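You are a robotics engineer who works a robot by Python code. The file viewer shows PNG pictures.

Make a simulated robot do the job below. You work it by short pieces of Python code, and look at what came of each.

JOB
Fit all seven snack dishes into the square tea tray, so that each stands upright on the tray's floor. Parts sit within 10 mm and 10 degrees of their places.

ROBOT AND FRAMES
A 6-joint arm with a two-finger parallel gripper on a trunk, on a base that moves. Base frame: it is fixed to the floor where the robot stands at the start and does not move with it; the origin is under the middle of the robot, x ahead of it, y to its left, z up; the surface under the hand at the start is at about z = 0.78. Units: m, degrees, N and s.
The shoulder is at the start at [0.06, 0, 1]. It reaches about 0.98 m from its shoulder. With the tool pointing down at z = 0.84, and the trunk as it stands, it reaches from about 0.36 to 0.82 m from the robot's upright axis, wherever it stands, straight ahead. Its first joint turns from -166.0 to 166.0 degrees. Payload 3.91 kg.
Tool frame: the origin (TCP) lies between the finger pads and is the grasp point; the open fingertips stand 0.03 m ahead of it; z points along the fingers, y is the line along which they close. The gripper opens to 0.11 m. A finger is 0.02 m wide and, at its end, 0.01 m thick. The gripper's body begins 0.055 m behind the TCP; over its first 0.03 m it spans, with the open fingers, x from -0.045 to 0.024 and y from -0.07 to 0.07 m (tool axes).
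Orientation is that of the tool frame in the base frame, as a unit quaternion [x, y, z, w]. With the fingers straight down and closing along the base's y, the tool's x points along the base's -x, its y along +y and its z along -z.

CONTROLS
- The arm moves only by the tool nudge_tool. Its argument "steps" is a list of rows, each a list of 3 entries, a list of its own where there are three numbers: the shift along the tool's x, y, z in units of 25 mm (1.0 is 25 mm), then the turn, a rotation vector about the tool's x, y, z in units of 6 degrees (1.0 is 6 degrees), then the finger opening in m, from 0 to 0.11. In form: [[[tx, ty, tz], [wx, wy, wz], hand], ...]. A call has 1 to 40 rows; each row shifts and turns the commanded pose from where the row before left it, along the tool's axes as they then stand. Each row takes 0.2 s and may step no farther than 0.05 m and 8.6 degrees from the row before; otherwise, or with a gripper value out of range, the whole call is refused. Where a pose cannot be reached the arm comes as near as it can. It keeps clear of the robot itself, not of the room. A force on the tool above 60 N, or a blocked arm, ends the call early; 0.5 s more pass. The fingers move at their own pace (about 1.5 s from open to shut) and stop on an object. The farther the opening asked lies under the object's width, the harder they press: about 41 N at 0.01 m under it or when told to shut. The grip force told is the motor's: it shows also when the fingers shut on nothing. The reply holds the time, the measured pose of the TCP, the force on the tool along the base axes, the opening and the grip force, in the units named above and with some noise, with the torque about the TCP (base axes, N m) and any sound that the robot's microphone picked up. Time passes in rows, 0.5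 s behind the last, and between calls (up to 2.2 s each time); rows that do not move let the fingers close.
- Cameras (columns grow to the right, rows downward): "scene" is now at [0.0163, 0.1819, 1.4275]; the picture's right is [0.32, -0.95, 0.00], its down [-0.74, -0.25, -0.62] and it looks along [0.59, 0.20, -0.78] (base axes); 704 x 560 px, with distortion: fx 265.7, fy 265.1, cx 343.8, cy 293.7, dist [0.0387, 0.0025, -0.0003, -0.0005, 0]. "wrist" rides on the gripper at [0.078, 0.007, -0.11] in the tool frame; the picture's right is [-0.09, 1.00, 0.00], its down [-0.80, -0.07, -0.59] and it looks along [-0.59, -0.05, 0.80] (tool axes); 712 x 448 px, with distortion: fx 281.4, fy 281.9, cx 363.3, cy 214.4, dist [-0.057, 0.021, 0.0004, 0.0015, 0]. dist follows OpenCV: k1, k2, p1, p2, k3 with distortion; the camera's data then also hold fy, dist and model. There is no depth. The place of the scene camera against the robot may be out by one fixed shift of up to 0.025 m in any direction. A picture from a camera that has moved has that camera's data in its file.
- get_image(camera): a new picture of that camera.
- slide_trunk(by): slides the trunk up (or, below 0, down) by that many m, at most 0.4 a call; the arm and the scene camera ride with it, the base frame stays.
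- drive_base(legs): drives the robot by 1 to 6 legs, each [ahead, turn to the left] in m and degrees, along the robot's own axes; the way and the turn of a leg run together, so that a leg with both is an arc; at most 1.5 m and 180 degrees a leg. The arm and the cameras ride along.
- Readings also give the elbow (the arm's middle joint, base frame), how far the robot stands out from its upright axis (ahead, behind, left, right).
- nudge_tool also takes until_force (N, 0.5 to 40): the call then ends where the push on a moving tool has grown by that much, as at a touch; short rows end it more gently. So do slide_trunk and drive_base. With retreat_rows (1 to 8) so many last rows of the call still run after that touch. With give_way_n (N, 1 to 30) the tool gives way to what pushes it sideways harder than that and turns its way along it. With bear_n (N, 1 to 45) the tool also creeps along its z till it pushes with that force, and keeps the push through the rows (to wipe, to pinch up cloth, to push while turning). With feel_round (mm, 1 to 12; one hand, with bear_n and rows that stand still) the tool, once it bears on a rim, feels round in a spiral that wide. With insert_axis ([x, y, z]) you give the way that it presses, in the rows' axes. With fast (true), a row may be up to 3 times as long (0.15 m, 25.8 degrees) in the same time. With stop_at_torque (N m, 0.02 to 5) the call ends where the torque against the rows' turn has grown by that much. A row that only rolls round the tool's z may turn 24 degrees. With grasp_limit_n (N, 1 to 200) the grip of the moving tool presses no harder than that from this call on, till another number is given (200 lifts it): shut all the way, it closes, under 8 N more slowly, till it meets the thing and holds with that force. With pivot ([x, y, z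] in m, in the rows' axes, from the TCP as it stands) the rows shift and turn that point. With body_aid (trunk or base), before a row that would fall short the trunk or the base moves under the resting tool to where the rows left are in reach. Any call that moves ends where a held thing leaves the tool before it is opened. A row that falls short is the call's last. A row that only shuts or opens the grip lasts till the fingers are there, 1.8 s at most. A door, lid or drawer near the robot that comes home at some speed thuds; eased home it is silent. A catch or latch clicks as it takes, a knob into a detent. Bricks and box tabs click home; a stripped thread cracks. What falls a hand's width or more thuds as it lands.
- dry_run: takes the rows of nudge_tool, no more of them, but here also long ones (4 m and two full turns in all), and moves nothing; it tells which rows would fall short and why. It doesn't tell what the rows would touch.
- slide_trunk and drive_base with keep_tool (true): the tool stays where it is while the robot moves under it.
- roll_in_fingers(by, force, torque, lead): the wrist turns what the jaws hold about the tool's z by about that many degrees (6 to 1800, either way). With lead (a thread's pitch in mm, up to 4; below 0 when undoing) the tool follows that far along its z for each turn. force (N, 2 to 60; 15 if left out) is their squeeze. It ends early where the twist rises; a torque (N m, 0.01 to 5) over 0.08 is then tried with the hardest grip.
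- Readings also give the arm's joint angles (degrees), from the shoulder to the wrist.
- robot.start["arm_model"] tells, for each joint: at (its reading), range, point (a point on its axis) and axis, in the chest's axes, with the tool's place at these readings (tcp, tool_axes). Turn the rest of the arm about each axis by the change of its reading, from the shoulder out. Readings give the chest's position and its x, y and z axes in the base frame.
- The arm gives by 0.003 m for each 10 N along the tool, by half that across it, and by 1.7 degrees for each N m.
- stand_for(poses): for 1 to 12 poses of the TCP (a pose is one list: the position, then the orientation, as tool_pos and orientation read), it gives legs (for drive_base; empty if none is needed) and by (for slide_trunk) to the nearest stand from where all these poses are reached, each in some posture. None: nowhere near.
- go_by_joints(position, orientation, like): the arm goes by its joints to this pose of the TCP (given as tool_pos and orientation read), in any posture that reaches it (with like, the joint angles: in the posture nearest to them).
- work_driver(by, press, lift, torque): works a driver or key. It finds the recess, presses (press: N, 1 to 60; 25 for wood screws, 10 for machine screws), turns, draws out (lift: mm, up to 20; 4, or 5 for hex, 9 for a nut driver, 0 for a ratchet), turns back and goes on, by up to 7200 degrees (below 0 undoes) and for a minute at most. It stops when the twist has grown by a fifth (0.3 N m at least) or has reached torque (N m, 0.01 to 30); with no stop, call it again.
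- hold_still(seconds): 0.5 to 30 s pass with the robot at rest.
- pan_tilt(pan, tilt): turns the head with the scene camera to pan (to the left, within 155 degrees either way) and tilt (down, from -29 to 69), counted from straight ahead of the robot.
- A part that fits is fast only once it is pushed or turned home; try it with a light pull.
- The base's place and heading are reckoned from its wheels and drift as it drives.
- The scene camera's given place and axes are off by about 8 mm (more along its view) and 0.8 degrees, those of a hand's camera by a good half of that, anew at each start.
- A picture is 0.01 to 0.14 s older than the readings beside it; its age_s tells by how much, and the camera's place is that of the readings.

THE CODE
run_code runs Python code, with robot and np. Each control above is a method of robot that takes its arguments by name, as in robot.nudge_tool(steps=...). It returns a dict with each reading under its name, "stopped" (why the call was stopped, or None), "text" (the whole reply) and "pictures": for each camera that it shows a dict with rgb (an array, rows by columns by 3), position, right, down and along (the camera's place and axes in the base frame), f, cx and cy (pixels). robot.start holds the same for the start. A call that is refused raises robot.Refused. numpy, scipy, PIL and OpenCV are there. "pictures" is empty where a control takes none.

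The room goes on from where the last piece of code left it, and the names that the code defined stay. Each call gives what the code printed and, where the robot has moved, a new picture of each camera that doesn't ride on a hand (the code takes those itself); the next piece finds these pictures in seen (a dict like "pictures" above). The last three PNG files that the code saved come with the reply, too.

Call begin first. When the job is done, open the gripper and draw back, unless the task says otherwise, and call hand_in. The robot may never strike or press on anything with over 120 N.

Request:
begin()

```text
The code runs in /workdir/runs/start0.
clock: 0.0
tool_pos: [0.4163, 0.2412, 1.0822]
orientation: [-0.001, 1.0, 0.0, 0.0]
force: [0.4, 1.0, -0.7]
moment: [0.02, 0.0, -0.02]
opening: 0.1102
finger_force: 0.0
joint angles: [-34.1, 5.1, 0.0, 107.5, 0.0, 67.4, 34.1]
elbow: [0.1211, 0.0405, 1.394]
trunk travel left (down, up): [-0.425, 0.185]
robot x, y, heading: [0.0021, -0.0008, 0.1]
stands out: [0.47, 0.26, 0.31, 0.263]
chest position: [0.0008, 0.0002, 1.0002]
chest axes: [[1.0, -0.0001, -0.0001], [0.0001, 1.0, 0.0], [0.0001, 0.0, 1.0]]
head pan, tilt: [18.9, 51.3]
at 0 s; pictures: scene
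```

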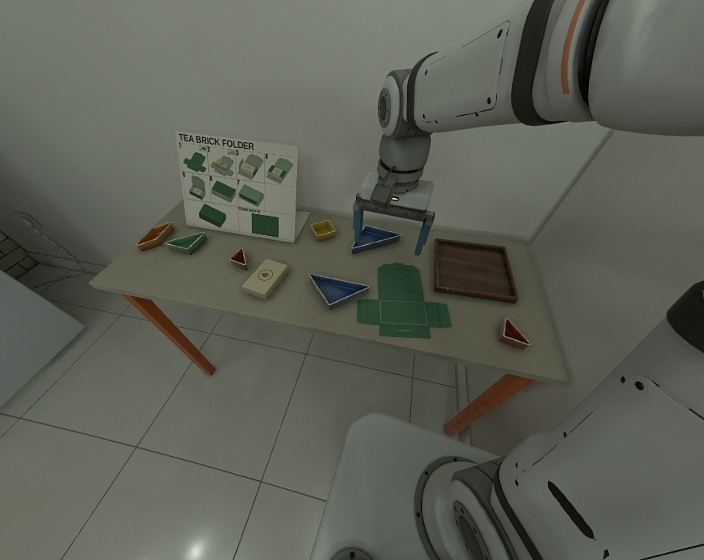

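```python
import cv2, json
from PIL import Image
print({k:v for k,v in robot.start.items() if k not in('pictures','text')})
p=robot.start['pictures']
for k,v in p.items():
    print(k,{a:b for a,b in v.items() if a!='rgb'})
im=p['scene']['rgb']
Image.fromarray(im[110:400,80:590]).resize((1530,870),Image.LANCZOS).save('a.png')
w=robot.get_image(camera='wrist')
print(w['text'])
v=w['pictures']['wrist']
print({a:b for a,b in v.items() if a!='rgb'})
Image.fromarray(v['rgb']).resize((1424,896),Image.LANCZOS).save('w.png')
```

```text
{'stopped': None, 'clock': 0.0, 'tool_pos': [0.4163, 0.2412, 1.0822], 'orientation': [-0.001, 1.0, 0.0, 0.0], 'force': [0.4, 1.0, -0.7], 'moment': [0.02, 0.0, -0.02], 'opening': 0.1102, 'finger_force': 0.0, 'joint angles': [-34.1, 5.1, 0.0, 107.5, 0.0, 67.4, 34.1], 'elbow': [0.1211, 0.0405, 1.394], 'trunk travel left (down, up)': [-0.425, 0.185], 'robot x, y, heading': [0.0021, -0.0008, 0.1], 'stands out': [0.47, 0.26, 0.31, 0.263], 'chest position': [0.0008, 0.0002, 1.0002], 'chest axes': [[1.0, -0.0001, -0.0001], [0.0001, 1.0, 0.0], [0.0001, 0.0, 1.0]], 'head pan, tilt': [18.9, 51.3], 'arm_model': {'at': [-34.05, 5.1, 0.0, 107.46, -0.01, 67.44, 34.05], 'range': [[-164.0, 164.0], [-84.0, 118.0], [0.0, 0.0], [2.0, 147.0], [-164.0, 164.0], [-115.0, 115.0], [-172.0, 172.0]], 'point': [[0.0599, 0.0, -0.1598], [0.0599, 0.0, 0.0002], [0.0688, 0.0059, 0.1197], [0.1206, 0.0409, 0.3952], [0.2232, 0.1103, 0.3847], [0.4157, 0.2404, 0.2881], [0.4157, 0.2404, 0.2181]], 'axis': [[0.0001, 0.0, -1.0], [-0.5599, 0.8285, 0.0], [0.0, 0.0, 0.0], [-0.5599, 0.8285, 0.0], [0.7651, 0.5171, -0.3837], [-0.56, 0.8285, -0.0001], [0.0, -0.0001, -1.0]], 'slides': [False, False, False, False, False, False, False], 'tcp': [0.4157, 0.2404, 0.0831], 'tool_axes': [[-1.0, 0.0, 0.0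], [0.0, 1.0, -0.0001], [0.0, -0.0001, -1.0]]}}
scene {'position': array([0.0163, 0.1819, 1.4275]), 'right': array([ 0.3242, -0.946 ,  0.    ]), 'down': array([-0.7385, -0.2531, -0.6249]), 'along': array([ 0.5912,  0.2026, -0.7807]), 'f': 265.7, 'cx': 343.8, 'cy': 293.7, 'fy': 265.1, 'dist': array([ 0.0387,  0.0025, -0.0003, -0.0005,  0.    ]), 'model': 'radial', 'age_s': 0.021}
wrist {'position': array([0.3377, 0.2495, 1.1921]), 'right': array([ 8.770e-02,  9.961e-01, -9.000e-04]), 'down': array([ 0.8019, -0.0701,  0.5934]), 'along': array([ 0.5911, -0.0528, -0.8049]), 'f': 281.4, 'cx': 363.3, 'cy': 214.4, 'fy': 281.9, 'dist': array([-0.057 ,  0.021 ,  0.0004,  0.0015,  0.    ]), 'model': 'radial', 'age_s': 0.033}
taken
{'position': array([0.3377, 0.2495, 1.1921]), 'right': array([ 8.770e-02,  9.961e-01, -9.000e-04]), 'down': array([ 0.8019, -0.0701,  0.5934]), 'along': array([ 0.5911, -0.0528, -0.8049]), 'f': 281.4, 'cx': 363.3, 'cy': 214.4, 'fy': 281.9, 'dist': array([-0.057 ,  0.021 ,  0.0004,  0.0015,  0.    ]), 'model': 'radial', 'age_s': 0.033}
at 0 s; pictures: a.png, w.png
```

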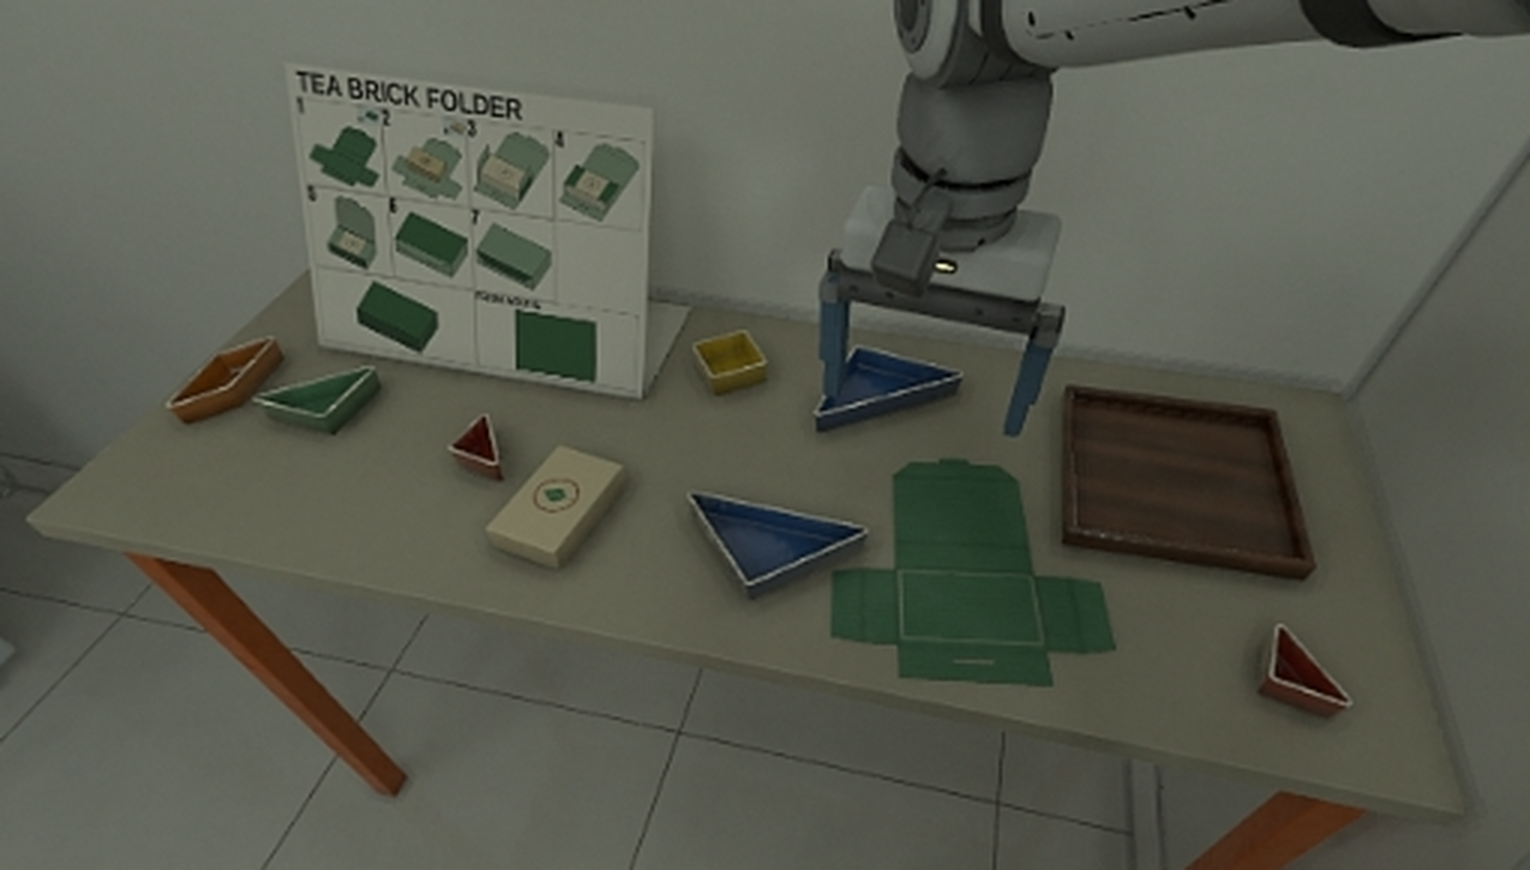

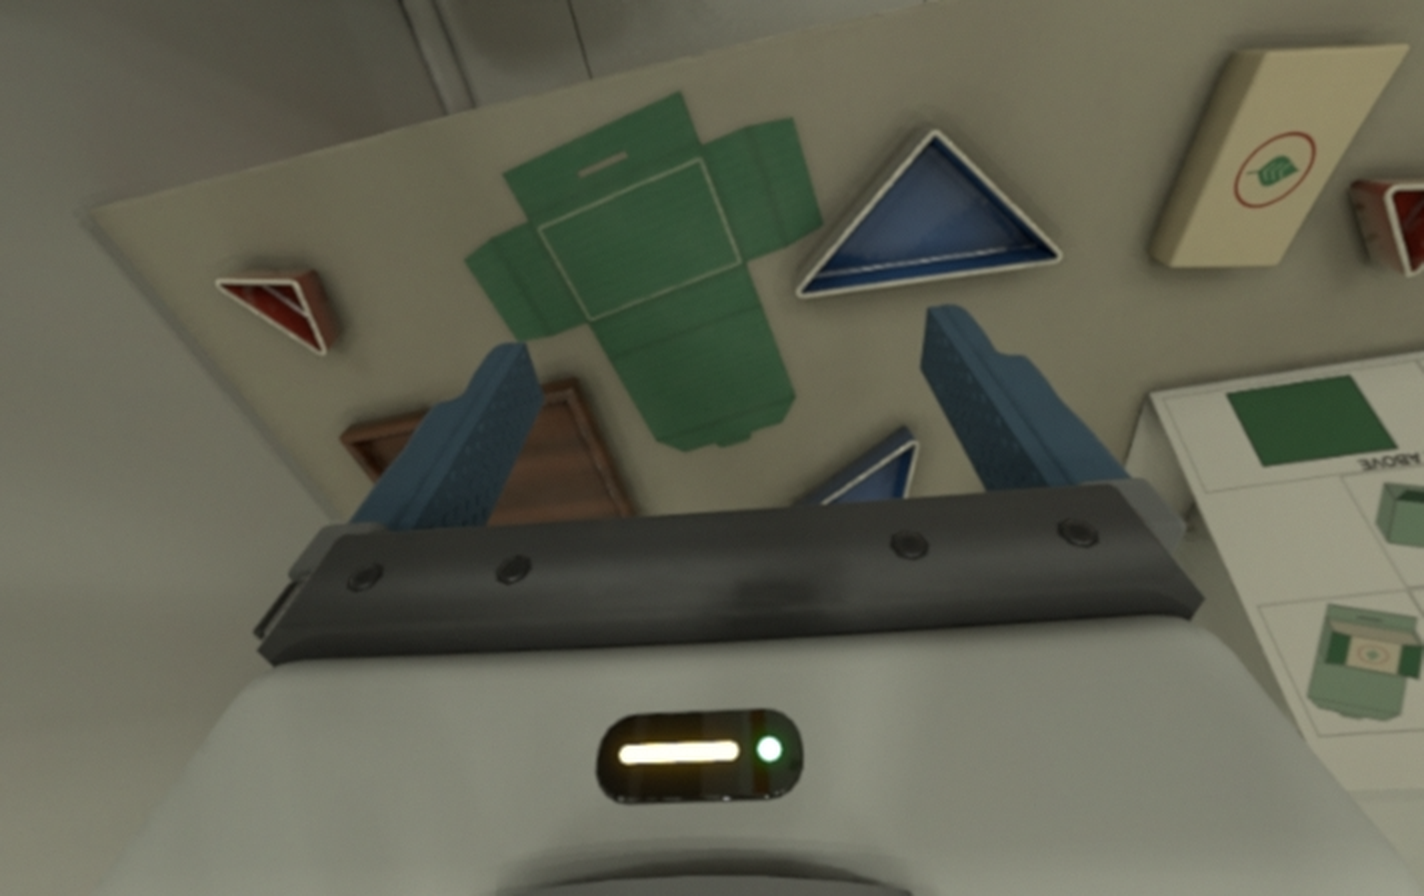

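```python
from scipy.spatial.transform import Rotation as Rot
from scipy.optimize import least_squares
np.set_printoptions(precision=4,suppress=True,linewidth=150)
def Kof(c): return np.array([[c['f'],0,c['cx']],[0,c['fy'],c['cy']],[0,0,1.]])
def Rc(c): return np.array([c['right'],c['down'],c['along']]).T
def rays(c,uv):
    uv=np.array(uv,float).reshape(-1,1,2)
    n=cv2.undistortPointsIter(uv,Kof(c),np.array(c['dist'],float),None,None,(3,50,1e-9)).reshape(-1,2)
    d=np.c_[n,np.ones(len(n))]@Rc(c).T
    return d
def onz(c,uv,z):
    d=rays(c,uv); p=np.array(c['position'])
    t=(z-p[2])/d[:,2]
    return p+d*t[:,None]
def proj(c,P):
    P=np.array(P,float).reshape(-1,3)
    q=(P-c['position'])@Rc(c)
    x=q[:,0]/q[:,2];y=q[:,1]/q[:,2]
    k1,k2,p1,p2,k3=c['dist']
    r2=x*x+y*y; s=1+k1*r2+k2*r2*r2+k3*r2**3
    xd=x*s+2*p1*x*y+p2*(r2+2*x*x); yd=y*s+p1*(r2+2*y*y)+2*p2*x*y
    return np.c_[c['f']*xd+c['cx'],c['fy']*yd+c['cy']]
s0=p['scene']; w0=v
def A(pts): return np.array(pts)/3+[80,110]-1/3
for n,pts,z in [('orange',[(168,405),(215,357),(275,339),(228,385)],.805),('green',[(256,400),(376,368),(325,416)],.805),('red1',[(449,448),(487,415),(497,463)],.805),('yellow',[(693,345),(745,332),(765,358),(712,373)],.805),
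 ('blueB',[(815,412),(857,349),(963,374)],.805),('blueA',[(688,493),(868,533),(749,584)],.805),('red2',[(1281,625),(1349,703),(1270,675)],.805),('tray',[(1066,386),(1273,409),(1313,565),(1063,535)],.8),
 ('table',[(28,519),(1465,808),(1345,400),(310,272)],.78),('card',[(320,347),(643,397),(690,308)],.78),('brick',[(487,532),(562,447),(625,465),(556,553)],.80)]:
    print(n); print(onz(s0,A(pts),z))
print(onz(w0,np.array([(935,132),(1060,258),(798,295)])/2,.805))
print(onz(w0,np.array([(218,283),(298,283),(323,352)])/2,.805))
```

```text
orange
[[0.4605 1.0861 0.805 ]
 [0.5478 1.102  0.805 ]
 [0.6007 1.0613 0.805 ]
 [0.511  1.0503 0.805 ]]
green
[[0.5001 1.002  0.805 ]
 [0.5947 0.9117 0.805 ]
 [0.5033 0.9115 0.805 ]]
red1
[[0.5044 0.7509 0.805 ]
 [0.5653 0.7414 0.805 ]
 [0.5013 0.6888 0.805 ]]
yellow
[[0.7636 0.5701 0.805 ]
 [0.81   0.518  0.805 ]
 [0.7688 0.4756 0.805 ]
 [0.7206 0.5266 0.805 ]]
blueB
[[0.6941 0.3864 0.805 ]
 [0.8229 0.3727 0.805 ]
 [0.8172 0.2375 0.805 ]]
blueA
[[0.528  0.4745 0.805 ]
 [0.5363 0.2786 0.805 ]
 [0.4365 0.3704 0.805 ]]
red2
[[ 0.5519 -0.1097  0.805 ]
 [ 0.4852 -0.1601  0.805 ]
 [ 0.4926 -0.0989  0.805 ]]
tray
[[ 0.8406  0.1166  0.8   ]
 [ 0.8731 -0.113   0.8   ]
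 [ 0.6415 -0.1434  0.8   ]
 [ 0.6023  0.0904  0.8   ]]
table
[[ 0.2911  1.1141  0.78  ]
 [ 0.4316 -0.2504  0.78  ]
 [ 0.9435 -0.2022  0.78  ]
 [ 0.7657  1.1576  0.78  ]]
card
[[0.6297 1.033  0.78  ]
 [0.6785 0.6028 0.78  ]
 [0.8675 0.622  0.78  ]]
brick
[[0.4152 0.6487 0.8   ]
 [0.5509 0.6384 0.8   ]
 [0.5483 0.5592 0.8   ]
 [0.4134 0.5688 0.8   ]]
[[0.4043 0.3737 0.805 ]
 [0.4927 0.4728 0.805 ]
 [0.5059 0.2866 0.805 ]]
[[ 0.4552 -0.1407  0.805 ]
 [ 0.4613 -0.0797  0.805 ]
 [ 0.5182 -0.0901  0.805 ]]
at 0 s; pictures: none, as the robot has not moved
```

```python
ims=[];S={}
for pan,tilt in [(-70,60),(0,69),(90,60),(155,55)]:
    r=robot.pan_tilt(pan=pan,tilt=tilt)
    c=r['pictures'].get('scene') or robot.get_image(camera='scene')['pictures']['scene']
    S[(pan,tilt)]=c; ims.append(c['rgb'])
print(r['text'])
r=robot.pan_tilt(pan=19,tilt=51)
M=np.vstack([np.hstack(ims[:2]),np.hstack(ims[2:])])
Image.fromarray(np.clip(M*1.5,0,255).astype(np.uint8)).save('a.png')
```

```text
clock: 7.6
tool_pos: [0.4163, 0.2411, 1.0822]
orientation: [-0.001, 1.0, 0.0, 0.0]
force: [0.2, -0.3, -0.2]
moment: [-0.02, 0.04, 0.0]
opening: 0.1102
finger_force: 0.0
joint angles: [-34.0, 5.1, 0.0, 107.5, 0.0, 67.4, 34.1]
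elbow: [0.1211, 0.0405, 1.394]
trunk travel left (down, up): [-0.425, 0.185]
robot x, y, heading: [0.0021, -0.0008, 0.1]
stands out: [0.47, 0.26, 0.31, 0.263]
chest position: [0.0008, 0.0002, 1.0002]
chest axes: [[1.0, -0.0001, -0.0001], [0.0001, 1.0, 0.0], [0.0001, 0.0, 1.0]]
head pan, tilt: [154.6, 55.0]
at 10 s; pictures: scene, a.png
```

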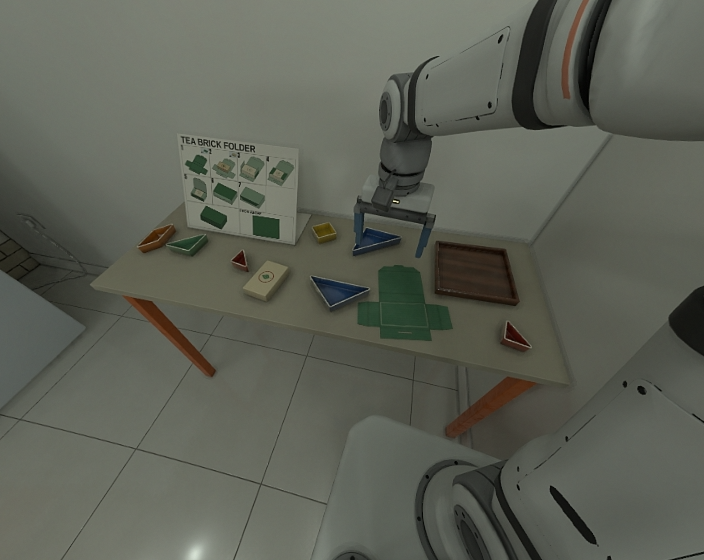

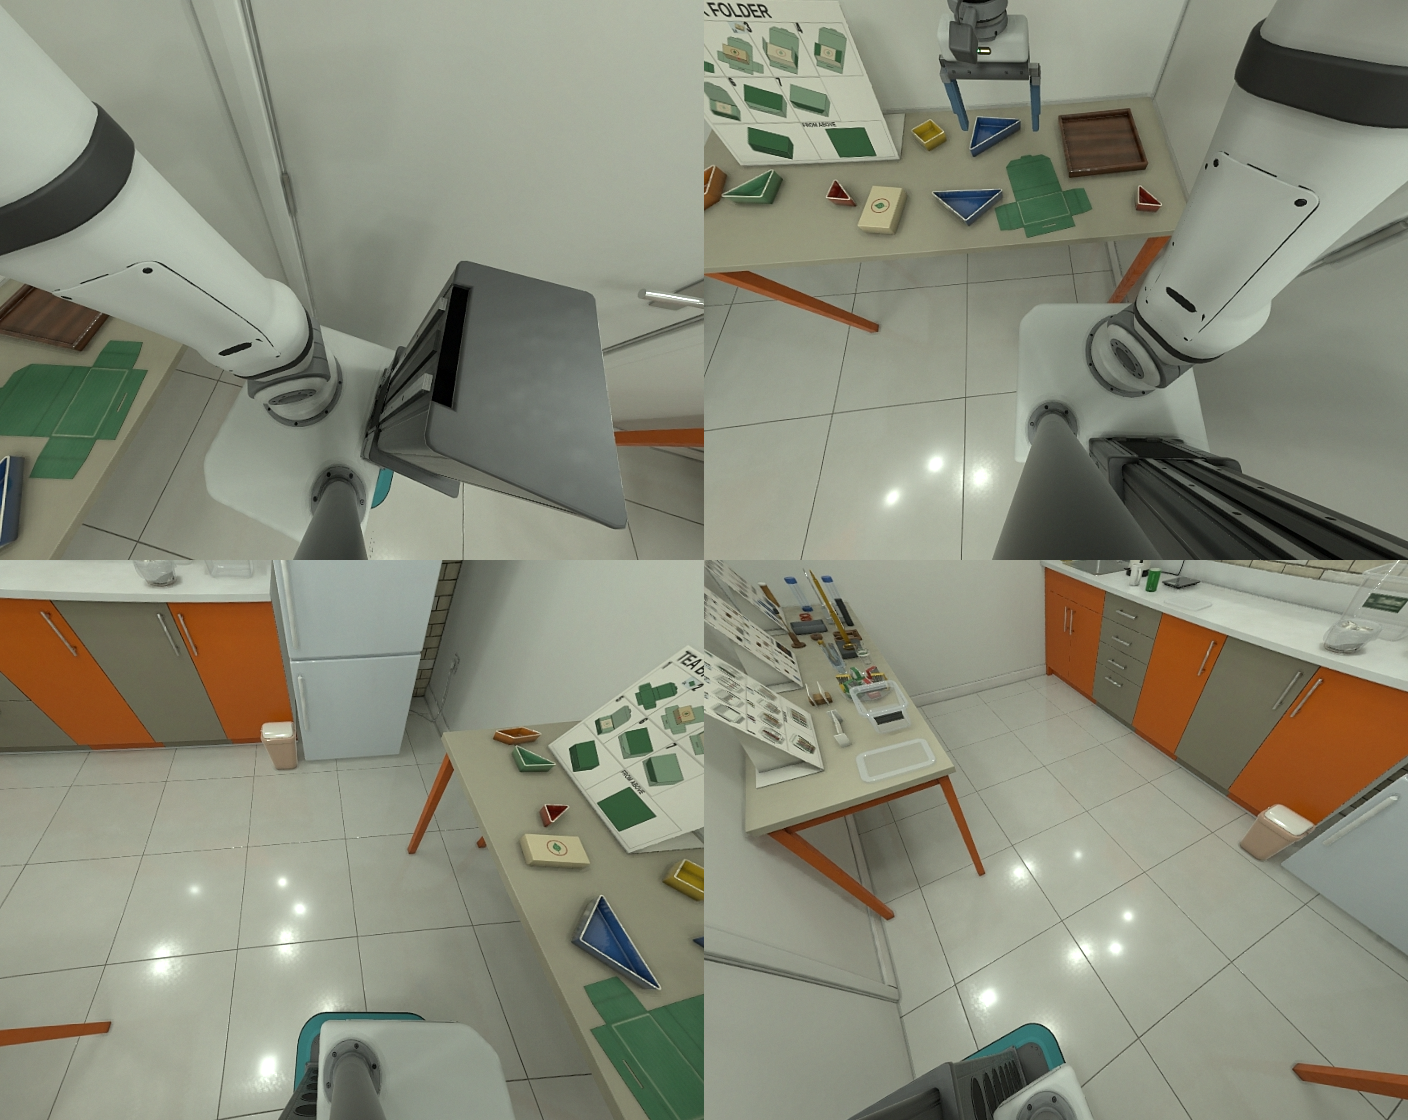

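```python
print('wall foot', onz(s0,[(458,366),(460,410),(463,445)],0.0))
c=S[(155,55)]; print('wall foot behind',onz(c,[(200,445),(215,510),(175,345)],0.0))
print('leg feet',onz(s0,[(211,374),(449,432)],0.0))
print('other table',onz(c,[(45,276),(252,211)],0.78), onz(c,[(187,355),(278,312)],0))
c=S[(0,69)]
for z in(.75,.8,.84): print('platform',onz(c,[(333,304),(318,322),(312,455),(470,304)],z)[:,:2].ravel())
c=S[(90,60)]
for z in(.75,.8,.84): print('platform',onz(c,[(322,462),(468,463),(497,487)],z)[:,:2].ravel())
print('base',onz(c,[(298,470),(315,453),(420,453)],0.3))

last={}
def upd(r):
    global last
    last=r; return r
def Rdown(yaw,pitch=0):
    # pitch: lean about the tool's y
    return Rot.from_euler('z',yaw,degrees=True).as_matrix()@np.diag([-1.,1,-1])@Rot.from_euler('y',pitch,degrees=True).as_matrix()
def pose(r=None):
    r=r or last
    return np.array(r['tool_pos']),Rot.from_quat(r['orientation']).as_matrix()
def yawof(R): return np.degrees(np.arctan2(-R[1,0],-R[0,0]))
def mkrows(p0,R0,p1,R1,op,step=0.03,astep=7,rv=None,ease=True):
    p1=np.array(p1,float)
    if rv is None: rv=Rot.from_matrix(R1@R0.T).as_rotvec()
    n=int(max(1,np.ceil(np.linalg.norm(p1-p0)/step),np.ceil(np.degrees(np.linalg.norm(rv))/astep)))
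    ts=np.linspace(0,1,n+1)
    if ease and n>=3:
        w=np.r_[0.4,np.ones(n),0.4]; ts=np.r_[0,np.cumsum(w)/w.sum()]
    rows=[];Rp=R0;pp=p0
    for t in ts[1:]:
        Rn=Rot.from_rotvec(rv*t).as_matrix()@R0; pn=p0+(p1-p0)*t
        rows.append([list(Rp.T@(pn-pp)/0.025),list(np.degrees(Rot.from_matrix(Rp.T@Rn).as_rotvec())/6),float(op)])
        Rp,pp=Rn,pn
    return [[[float(x) for x in a],[float(x) for x in b],c] for a,b,c in rows]
upd(robot.hold_still(seconds=0.5))
print(last.keys())
pp,R=pose()
print(robot.dry_run(steps=mkrows(pp,R,[0.5,0.3,0.95],Rdown(0),0.11))['text'])
```

```text
wall foot [[ 0.8126 -0.2221  0.    ]
 [ 0.5752 -0.246   0.    ]
 [ 0.4208 -0.2671  0.    ]]
wall foot behind [[-0.5751 -0.3429  0.    ]
 [-0.3115 -0.3176  0.    ]
 [-1.1484 -0.3987  0.    ]]
leg feet [[ 0.327   1.0573  0.    ]
 [ 0.4546 -0.2021  0.    ]]
other table [[-1.0001 -0.3831  0.78  ]
 [-1.0535  0.2357  0.78  ]] [[-1.0567 -0.3463  0.    ]
 [-1.1091  0.1884  0.    ]]
platform [ 0.2174  0.1778  0.1693  0.215  -0.1189  0.2169  0.2173 -0.175 ]
platform [ 0.2001  0.1756  0.1557  0.21   -0.1104  0.2117  0.2    -0.1501]
platform [ 0.1863  0.1739  0.1449  0.206  -0.1036  0.2076  0.1862 -0.1302]
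platform [-0.1218  0.2113  0.1811  0.2118  0.2278  0.1738]
platform [-0.1184  0.213   0.1617  0.2135  0.2049  0.1783]
platform [-0.1157  0.2144  0.1461  0.2149  0.1866  0.182 ]
base [[-0.2344  0.1732  0.3   ]
 [-0.1787  0.222   0.3   ]
 [ 0.1942  0.2233  0.3   ]]
dict_keys(['stopped', 'text', 'clock', 'tool_pos', 'orientation', 'force', 'mean force', 'moment', 'opening', 'finger_force', 'joint angles', 'elbow', 'trunk travel left (down, up)', 'robot x, y, heading', 'stands out', 'chest position', 'chest axes', 'head pan, tilt', 'pictures'])
every row is in reach
at 11 s; pictures: scene
```

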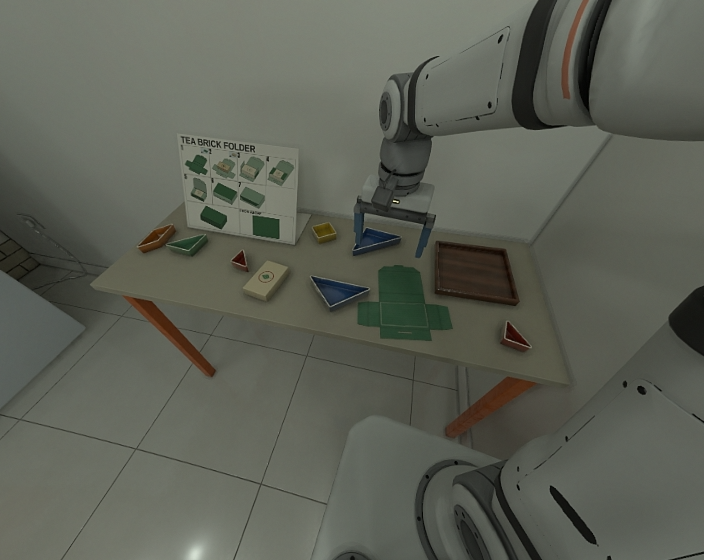

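```python
import pickle
def brief(r):
    pp,R=pose(r)
    print('tcp',pp,'yaw %.2f'%yawof(R),'z-axis',R[:,2],'F',r['force'],'op',r['opening'],'ff',r['finger_force'],'j',r['joint angles'],'stopped:',r['stopped'])
OP=0.11
def move(p1,yaw=None,op=None,pitch=0,R1=None,step=0.03,astep=7,check=True,quiet=True,**kw):
    global OP
    if op is not None: OP=op
    p0,R0=pose()
    rv=None
    if R1 is None:
        R1=R0 if yaw is None else Rdown(yaw,pitch)
    rows=mkrows(p0,R0,p1,R1,OP,step,astep)
    assert len(rows)<=40,len(rows)
    if check:
        t=robot.dry_run(steps=rows)['text']
        if 'every row is in reach' not in t: raise RuntimeError(t)
    r=upd(robot.nudge_tool(steps=rows,**kw))
    if r['stopped'] or not quiet: brief(r)
    return r
shots=[]
def snap(tag=''):
    r=upd(robot.hold_still(seconds=0.5))
    c=robot.get_image(camera='wrist')['pictures']['wrist']
    c=dict(c); c['tp'],c['tR']=pose(r); c['tag']=tag; c['op']=r['opening']; c['j']=r['joint angles']; c['base']=r['robot x, y, heading']
    shots.append(c); return c
def show(cs,name='a.png',cols=2,gain=1.3,crop=(0,300),sc=1):
    ims=[c['rgb'][crop[0]:crop[1]] if isinstance(c,dict) else c for c in cs]
    while len(ims)%cols: ims.append(np.zeros_like(ims[0]))
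    M=np.vstack([np.hstack(ims[i:i+cols]) for i in range(0,len(ims),cols)])
    M=np.clip(M*gain,0,255).astype(np.uint8)
    if sc!=1: M=cv2.resize(M,None,fx=sc,fy=sc,interpolation=cv2.INTER_CUBIC)
    Image.fromarray(M).save(name)
for P,y in [([0.48,0.36,0.96],0),([0.47,0.36,0.90],0),([0.48,0.37,0.93],60),([0.46,0.37,0.93],120),([0.48,0.36,0.93],30),([0.47,0.35,0.93],-60),([0.46,0.35,0.93],-110),([0.55,0.25,1.0],-30)]:
    r=move(P,y,quiet=False); snap('blueA')
show(shots)
print(r['text'])
```

```text
tcp [0.4799 0.3591 0.9603] yaw 0.11 z-axis [ 0.    -0.002 -1.   ] F [-0.3, -0.2, 0.3] op 0.1102 ff 0.1 j [-40.5, 28.1, 0.0, 95.0, 0.0, 57.0, 40.5] stopped: None
tcp [0.47   0.3603 0.8977] yaw 0.11 z-axis [ 0.  0. -1.] F [-1.1, -0.5, 0.5] op 0.1102 ff 0.2 j [-41.3, 31.8, 0.0, 99.6, 0.0, 48.6, 41.3] stopped: None
tcp [0.481  0.3691 0.9308] yaw 59.59 z-axis [-0.0027  0.0007 -1.    ] F [0.2, 0.9, -0.1] op 0.1102 ff 0.1 j [-41.3, 31.0, 0.0, 95.1, 0.1, 53.9, -18.4] stopped: None
tcp [0.458  0.3702 0.9292] yaw 120.25 z-axis [ 0.0007 -0.0027 -1.    ] F [-0.5, 0.7, -0.2] op 0.1102 ff 0.0 j [-42.9, 29.2, 0.0, 98.4, -0.1, 52.6, -77.3] stopped: None
tcp [0.48   0.3598 0.932 ] yaw 30.13 z-axis [-0.0019 -0.0005 -1.    ] F [0.1, 0.2, 0.0] op 0.1102 ff 0.0 j [-40.5, 30.2, 0.0, 96.4, 0.2, 53.5, 10.3] stopped: None
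tcp [0.4709 0.3498 0.9289] yaw -60.00 z-axis [-0.0035  0.002  -1.    ] F [-0.2, 0.2, -0.3] op 0.1102 ff 0.0 j [-40.3, 28.7, 0.0, 99.4, 0.3, 51.9, 100.2] stopped: None
tcp [0.4591 0.3503 0.9301] yaw -110.20 z-axis [ 0.0006 -0.0044 -1.    ] F [0.4, -0.2, -0.4] op 0.1102 ff 0.0 j [-41.3, 27.5, 0.0, 101.1, -0.2, 51.5, 151.6] stopped: None
tcp [0.5518 0.2492 1.0003] yaw -29.91 z-axis [-0.0019  0.0005 -1.    ] F [0.2, -0.8, 0.8] op 0.1102 ff 0.1 j [-26.9, 25.6, 0.0, 92.3, 0.1, 62.2, 56.9] stopped: None
clock: 35.3
tool_pos: [0.5518, 0.2492, 1.0003]
orientation: [0.258, 0.966, 0.0, -0.001]
force: [0.2, -0.8, 0.8]
moment: [0.01, 0.02, 0.0]
opening: 0.1102
finger_force: 0.1
joint angles: [-26.9, 25.6, 0.0, 92.3, 0.1, 62.2, 56.9]
elbow: [0.2436, 0.0945, 1.3431]
joints allow a turn about the tool's z of: [110.0, -230.0]
trunk travel left (down, up): [-0.425, 0.185]
robot x, y, heading: [0.0021, -0.0008, 0.1]
stands out: [0.607, 0.26, 0.319, 0.263]
chest position: [0.001, 0.0002, 1.0002]
chest axes: [[1.0, 0.0, -0.0003], [0.0, 1.0, 0.0], [0.0003, 0.0, 1.0]]
head pan, tilt: [19.1, 50.9]
at 36 s; pictures: scene, a.png
```

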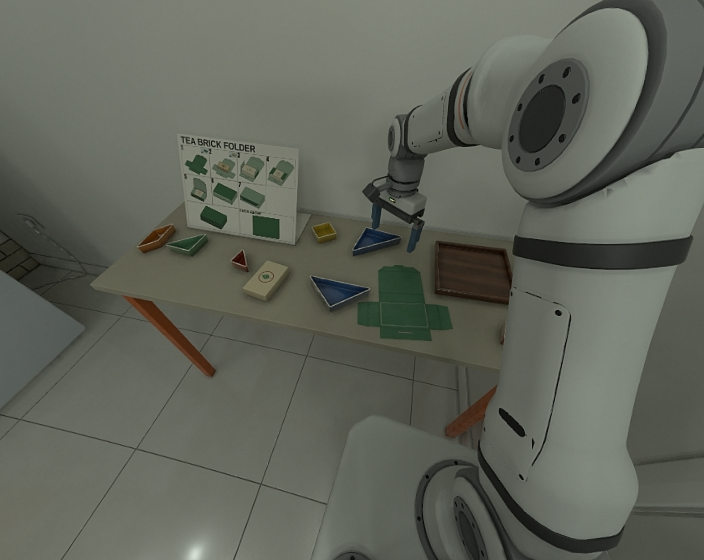

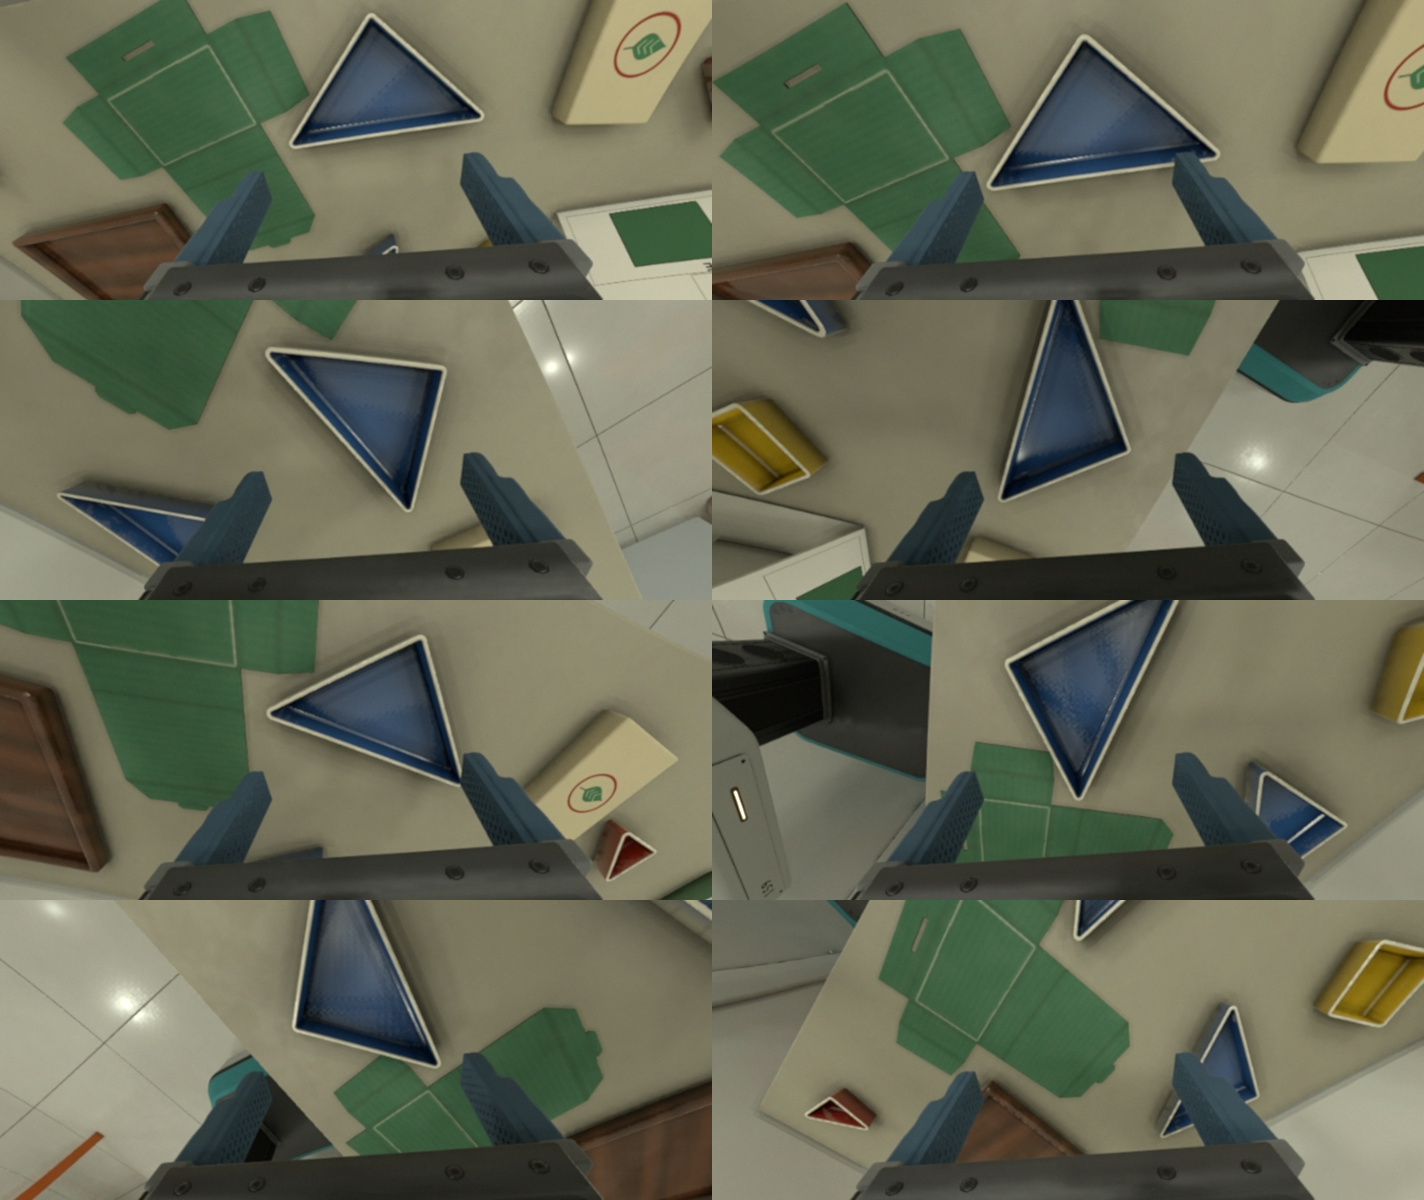

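```python
n0=len(shots)
for P,y in [([0.68,0.42,0.97],0),([0.70,0.36,0.93],-30),([0.70,0.33,0.95],60),([0.74,0.02,0.98],5),([0.70,0.0,0.93],-40),([0.70,-0.02,0.96],-85),([0.52,-0.08,0.93],-60),([0.51,-0.08,0.90],0)]:
    try:
        r=move(P,y,quiet=False); snap('survey')
    except RuntimeError as e: print(P,e)
show(shots[n0:])
```

```text
tcp [0.6775 0.4212 0.9703] yaw 0.23 z-axis [ 0.002  0.002 -1.   ] F [0.1, 1.1, -0.2] op 0.1102 ff 0.2 j [-34.3, 64.6, 0.0, 25.3, 0.0, 90.0, 34.1] stopped: None
tcp [0.7002 0.3599 0.9289] yaw -29.91 z-axis [ 0.0039 -0.001  -1.    ] F [-0.3, -0.1, 1.1] op 0.1102 ff 0.1 j [-29.4, 59.5, 0.0, 41.9, -0.2, 78.5, 59.3] stopped: None
tcp [0.6996 0.3291 0.9504] yaw 59.75 z-axis [-0.002   0.0035 -1.    ] F [0.1, -0.2, -0.2] op 0.1102 ff 0.1 j [-27.2, 55.5, 0.0, 46.5, 0.3, 78.1, -32.5] stopped: None
tcp [0.742  0.0207 0.9816] yaw 5.04 z-axis [ 0.0041 -0.0018 -1.    ] F [-0.3, 0.6, -0.5] op 0.1102 ff 0.1 j [-1.8, 45.9, 0.0, 59.7, 0.0, 74.1, -3.3] stopped: None
tcp [ 0.6996 -0.0008  0.93  ] yaw -39.88 z-axis [ 0.0005 -0.0044 -1.    ] F [-0.3, 0.3, 0.2] op 0.1102 ff 0.2 j [0.0, 41.6, 0.0, 76.0, -0.2, 62.3, 39.9] stopped: None
tcp [ 0.7011 -0.0185  0.9603] yaw -85.38 z-axis [-0.0042 -0.0016 -1.    ] F [0.5, 0.2, -1.0] op 0.1102 ff 0.1 j [1.7, 40.3, 0.0, 73.6, -0.1, 66.3, 83.7] stopped: None
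tcp [ 0.5186 -0.0825  0.9299] yaw -60.10 z-axis [ 0.0065  0.0032 -1.    ] F [-0.3, -0.2, 0.7] op 0.1102 ff 0.0 j [10.2, 19.8, 0.0, 114.0, 0.1, 45.9, 49.6] stopped: None
tcp [ 0.5106 -0.0784  0.8997] yaw 0.34 z-axis [-0.002 -0.002 -1.   ] F [-1.2, 0.6, 0.0] op 0.1102 ff 0.1 j [9.9, 21.9, 0.0, 116.7, -0.1, 41.5, -10.0] stopped: None
at 60 s; pictures: scene, a.png
```

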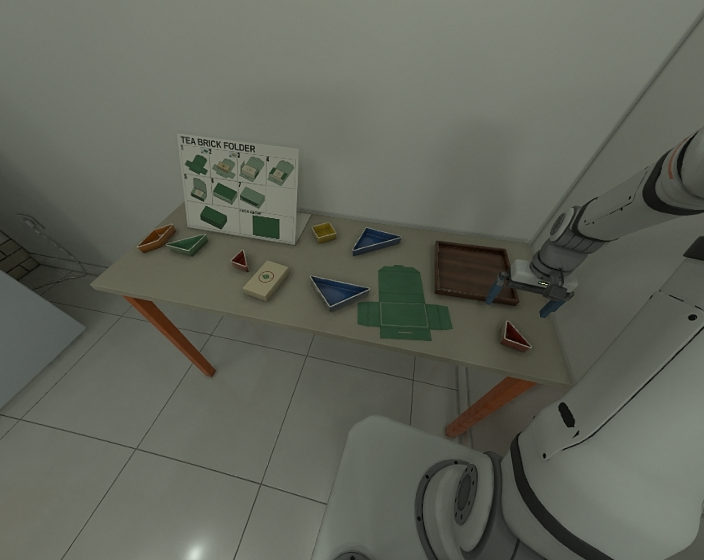

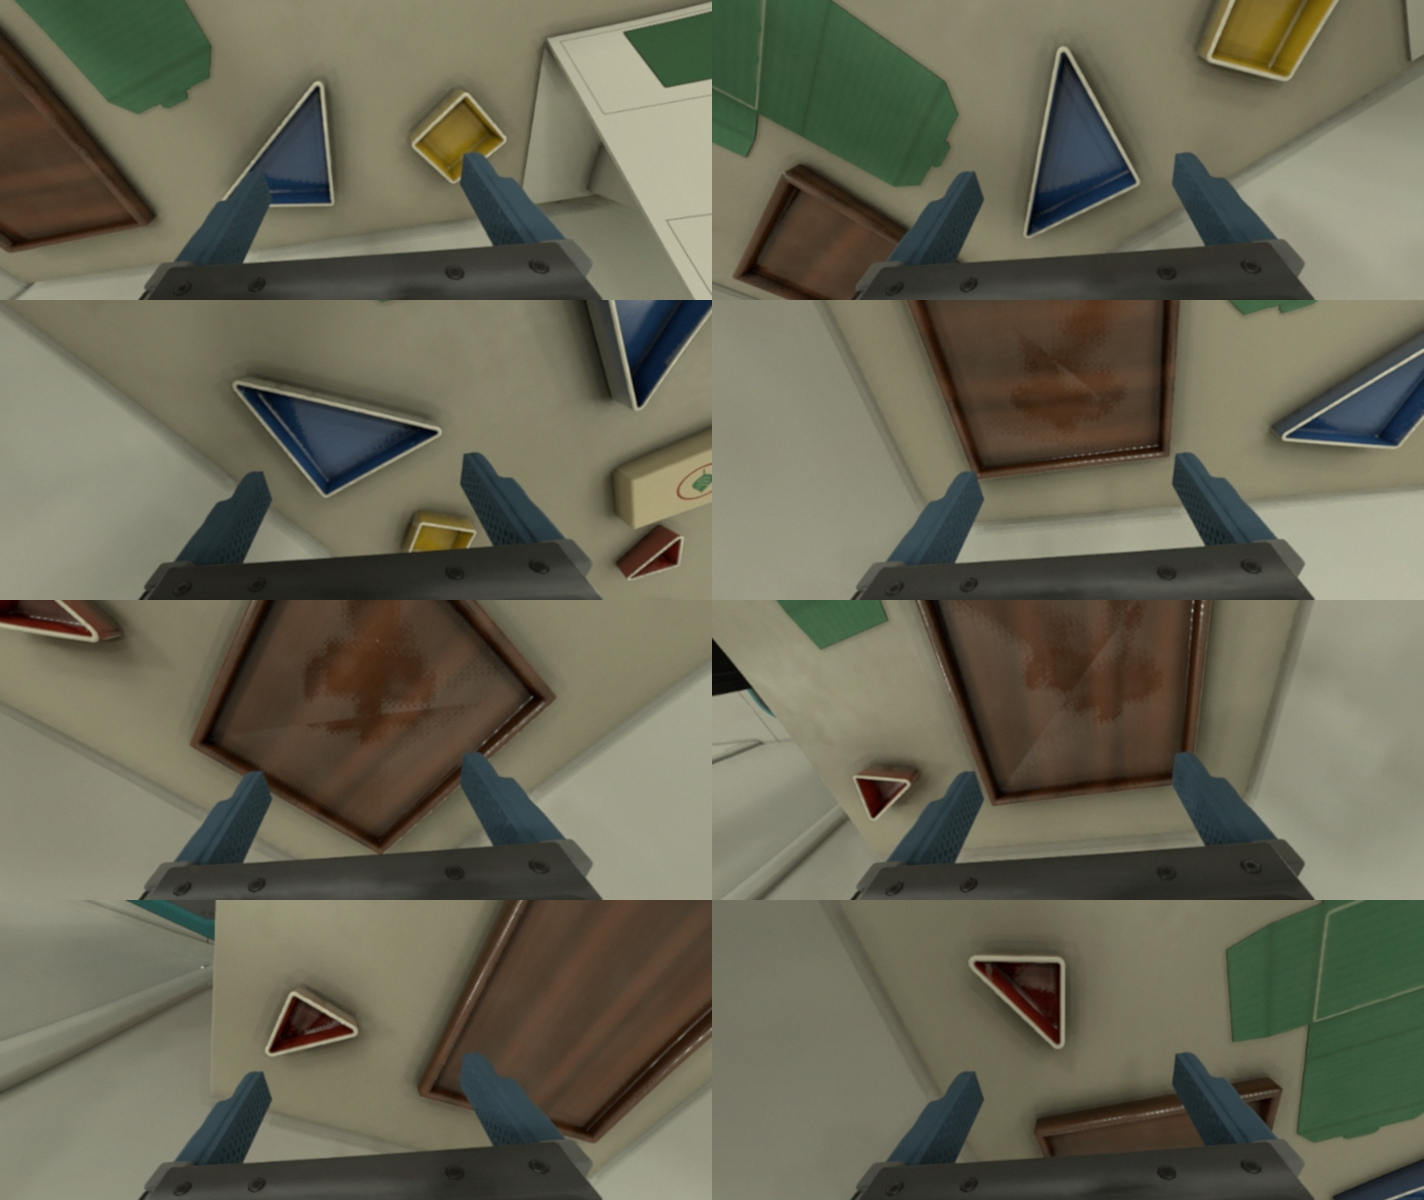

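```python
def zoom(c,x0,y0,x1,y1,sc=4,gain=1.4):
    im=c['rgb'] if isinstance(c,dict) else c
    return cv2.resize(np.clip(im[y0:y1,x0:x1]*gain,0,255).astype(np.uint8),None,fx=sc,fy=sc,interpolation=cv2.INTER_CUBIC)
M=np.vstack([np.hstack([zoom(shots[15],230,30,400,170),zoom(shots[14],230,50,400,190)]),np.hstack([zoom(shots[8],370,70,540,210),zoom(shots[15],440,150,610,290,gain=2)])])
Image.fromarray(M).save('a.png')
Image.fromarray(zoom(shots[12],170,0,580,270,sc=3.5,gain=2)).save('b.png')
```

```text
at 60 s; pictures: a.png, b.png
```

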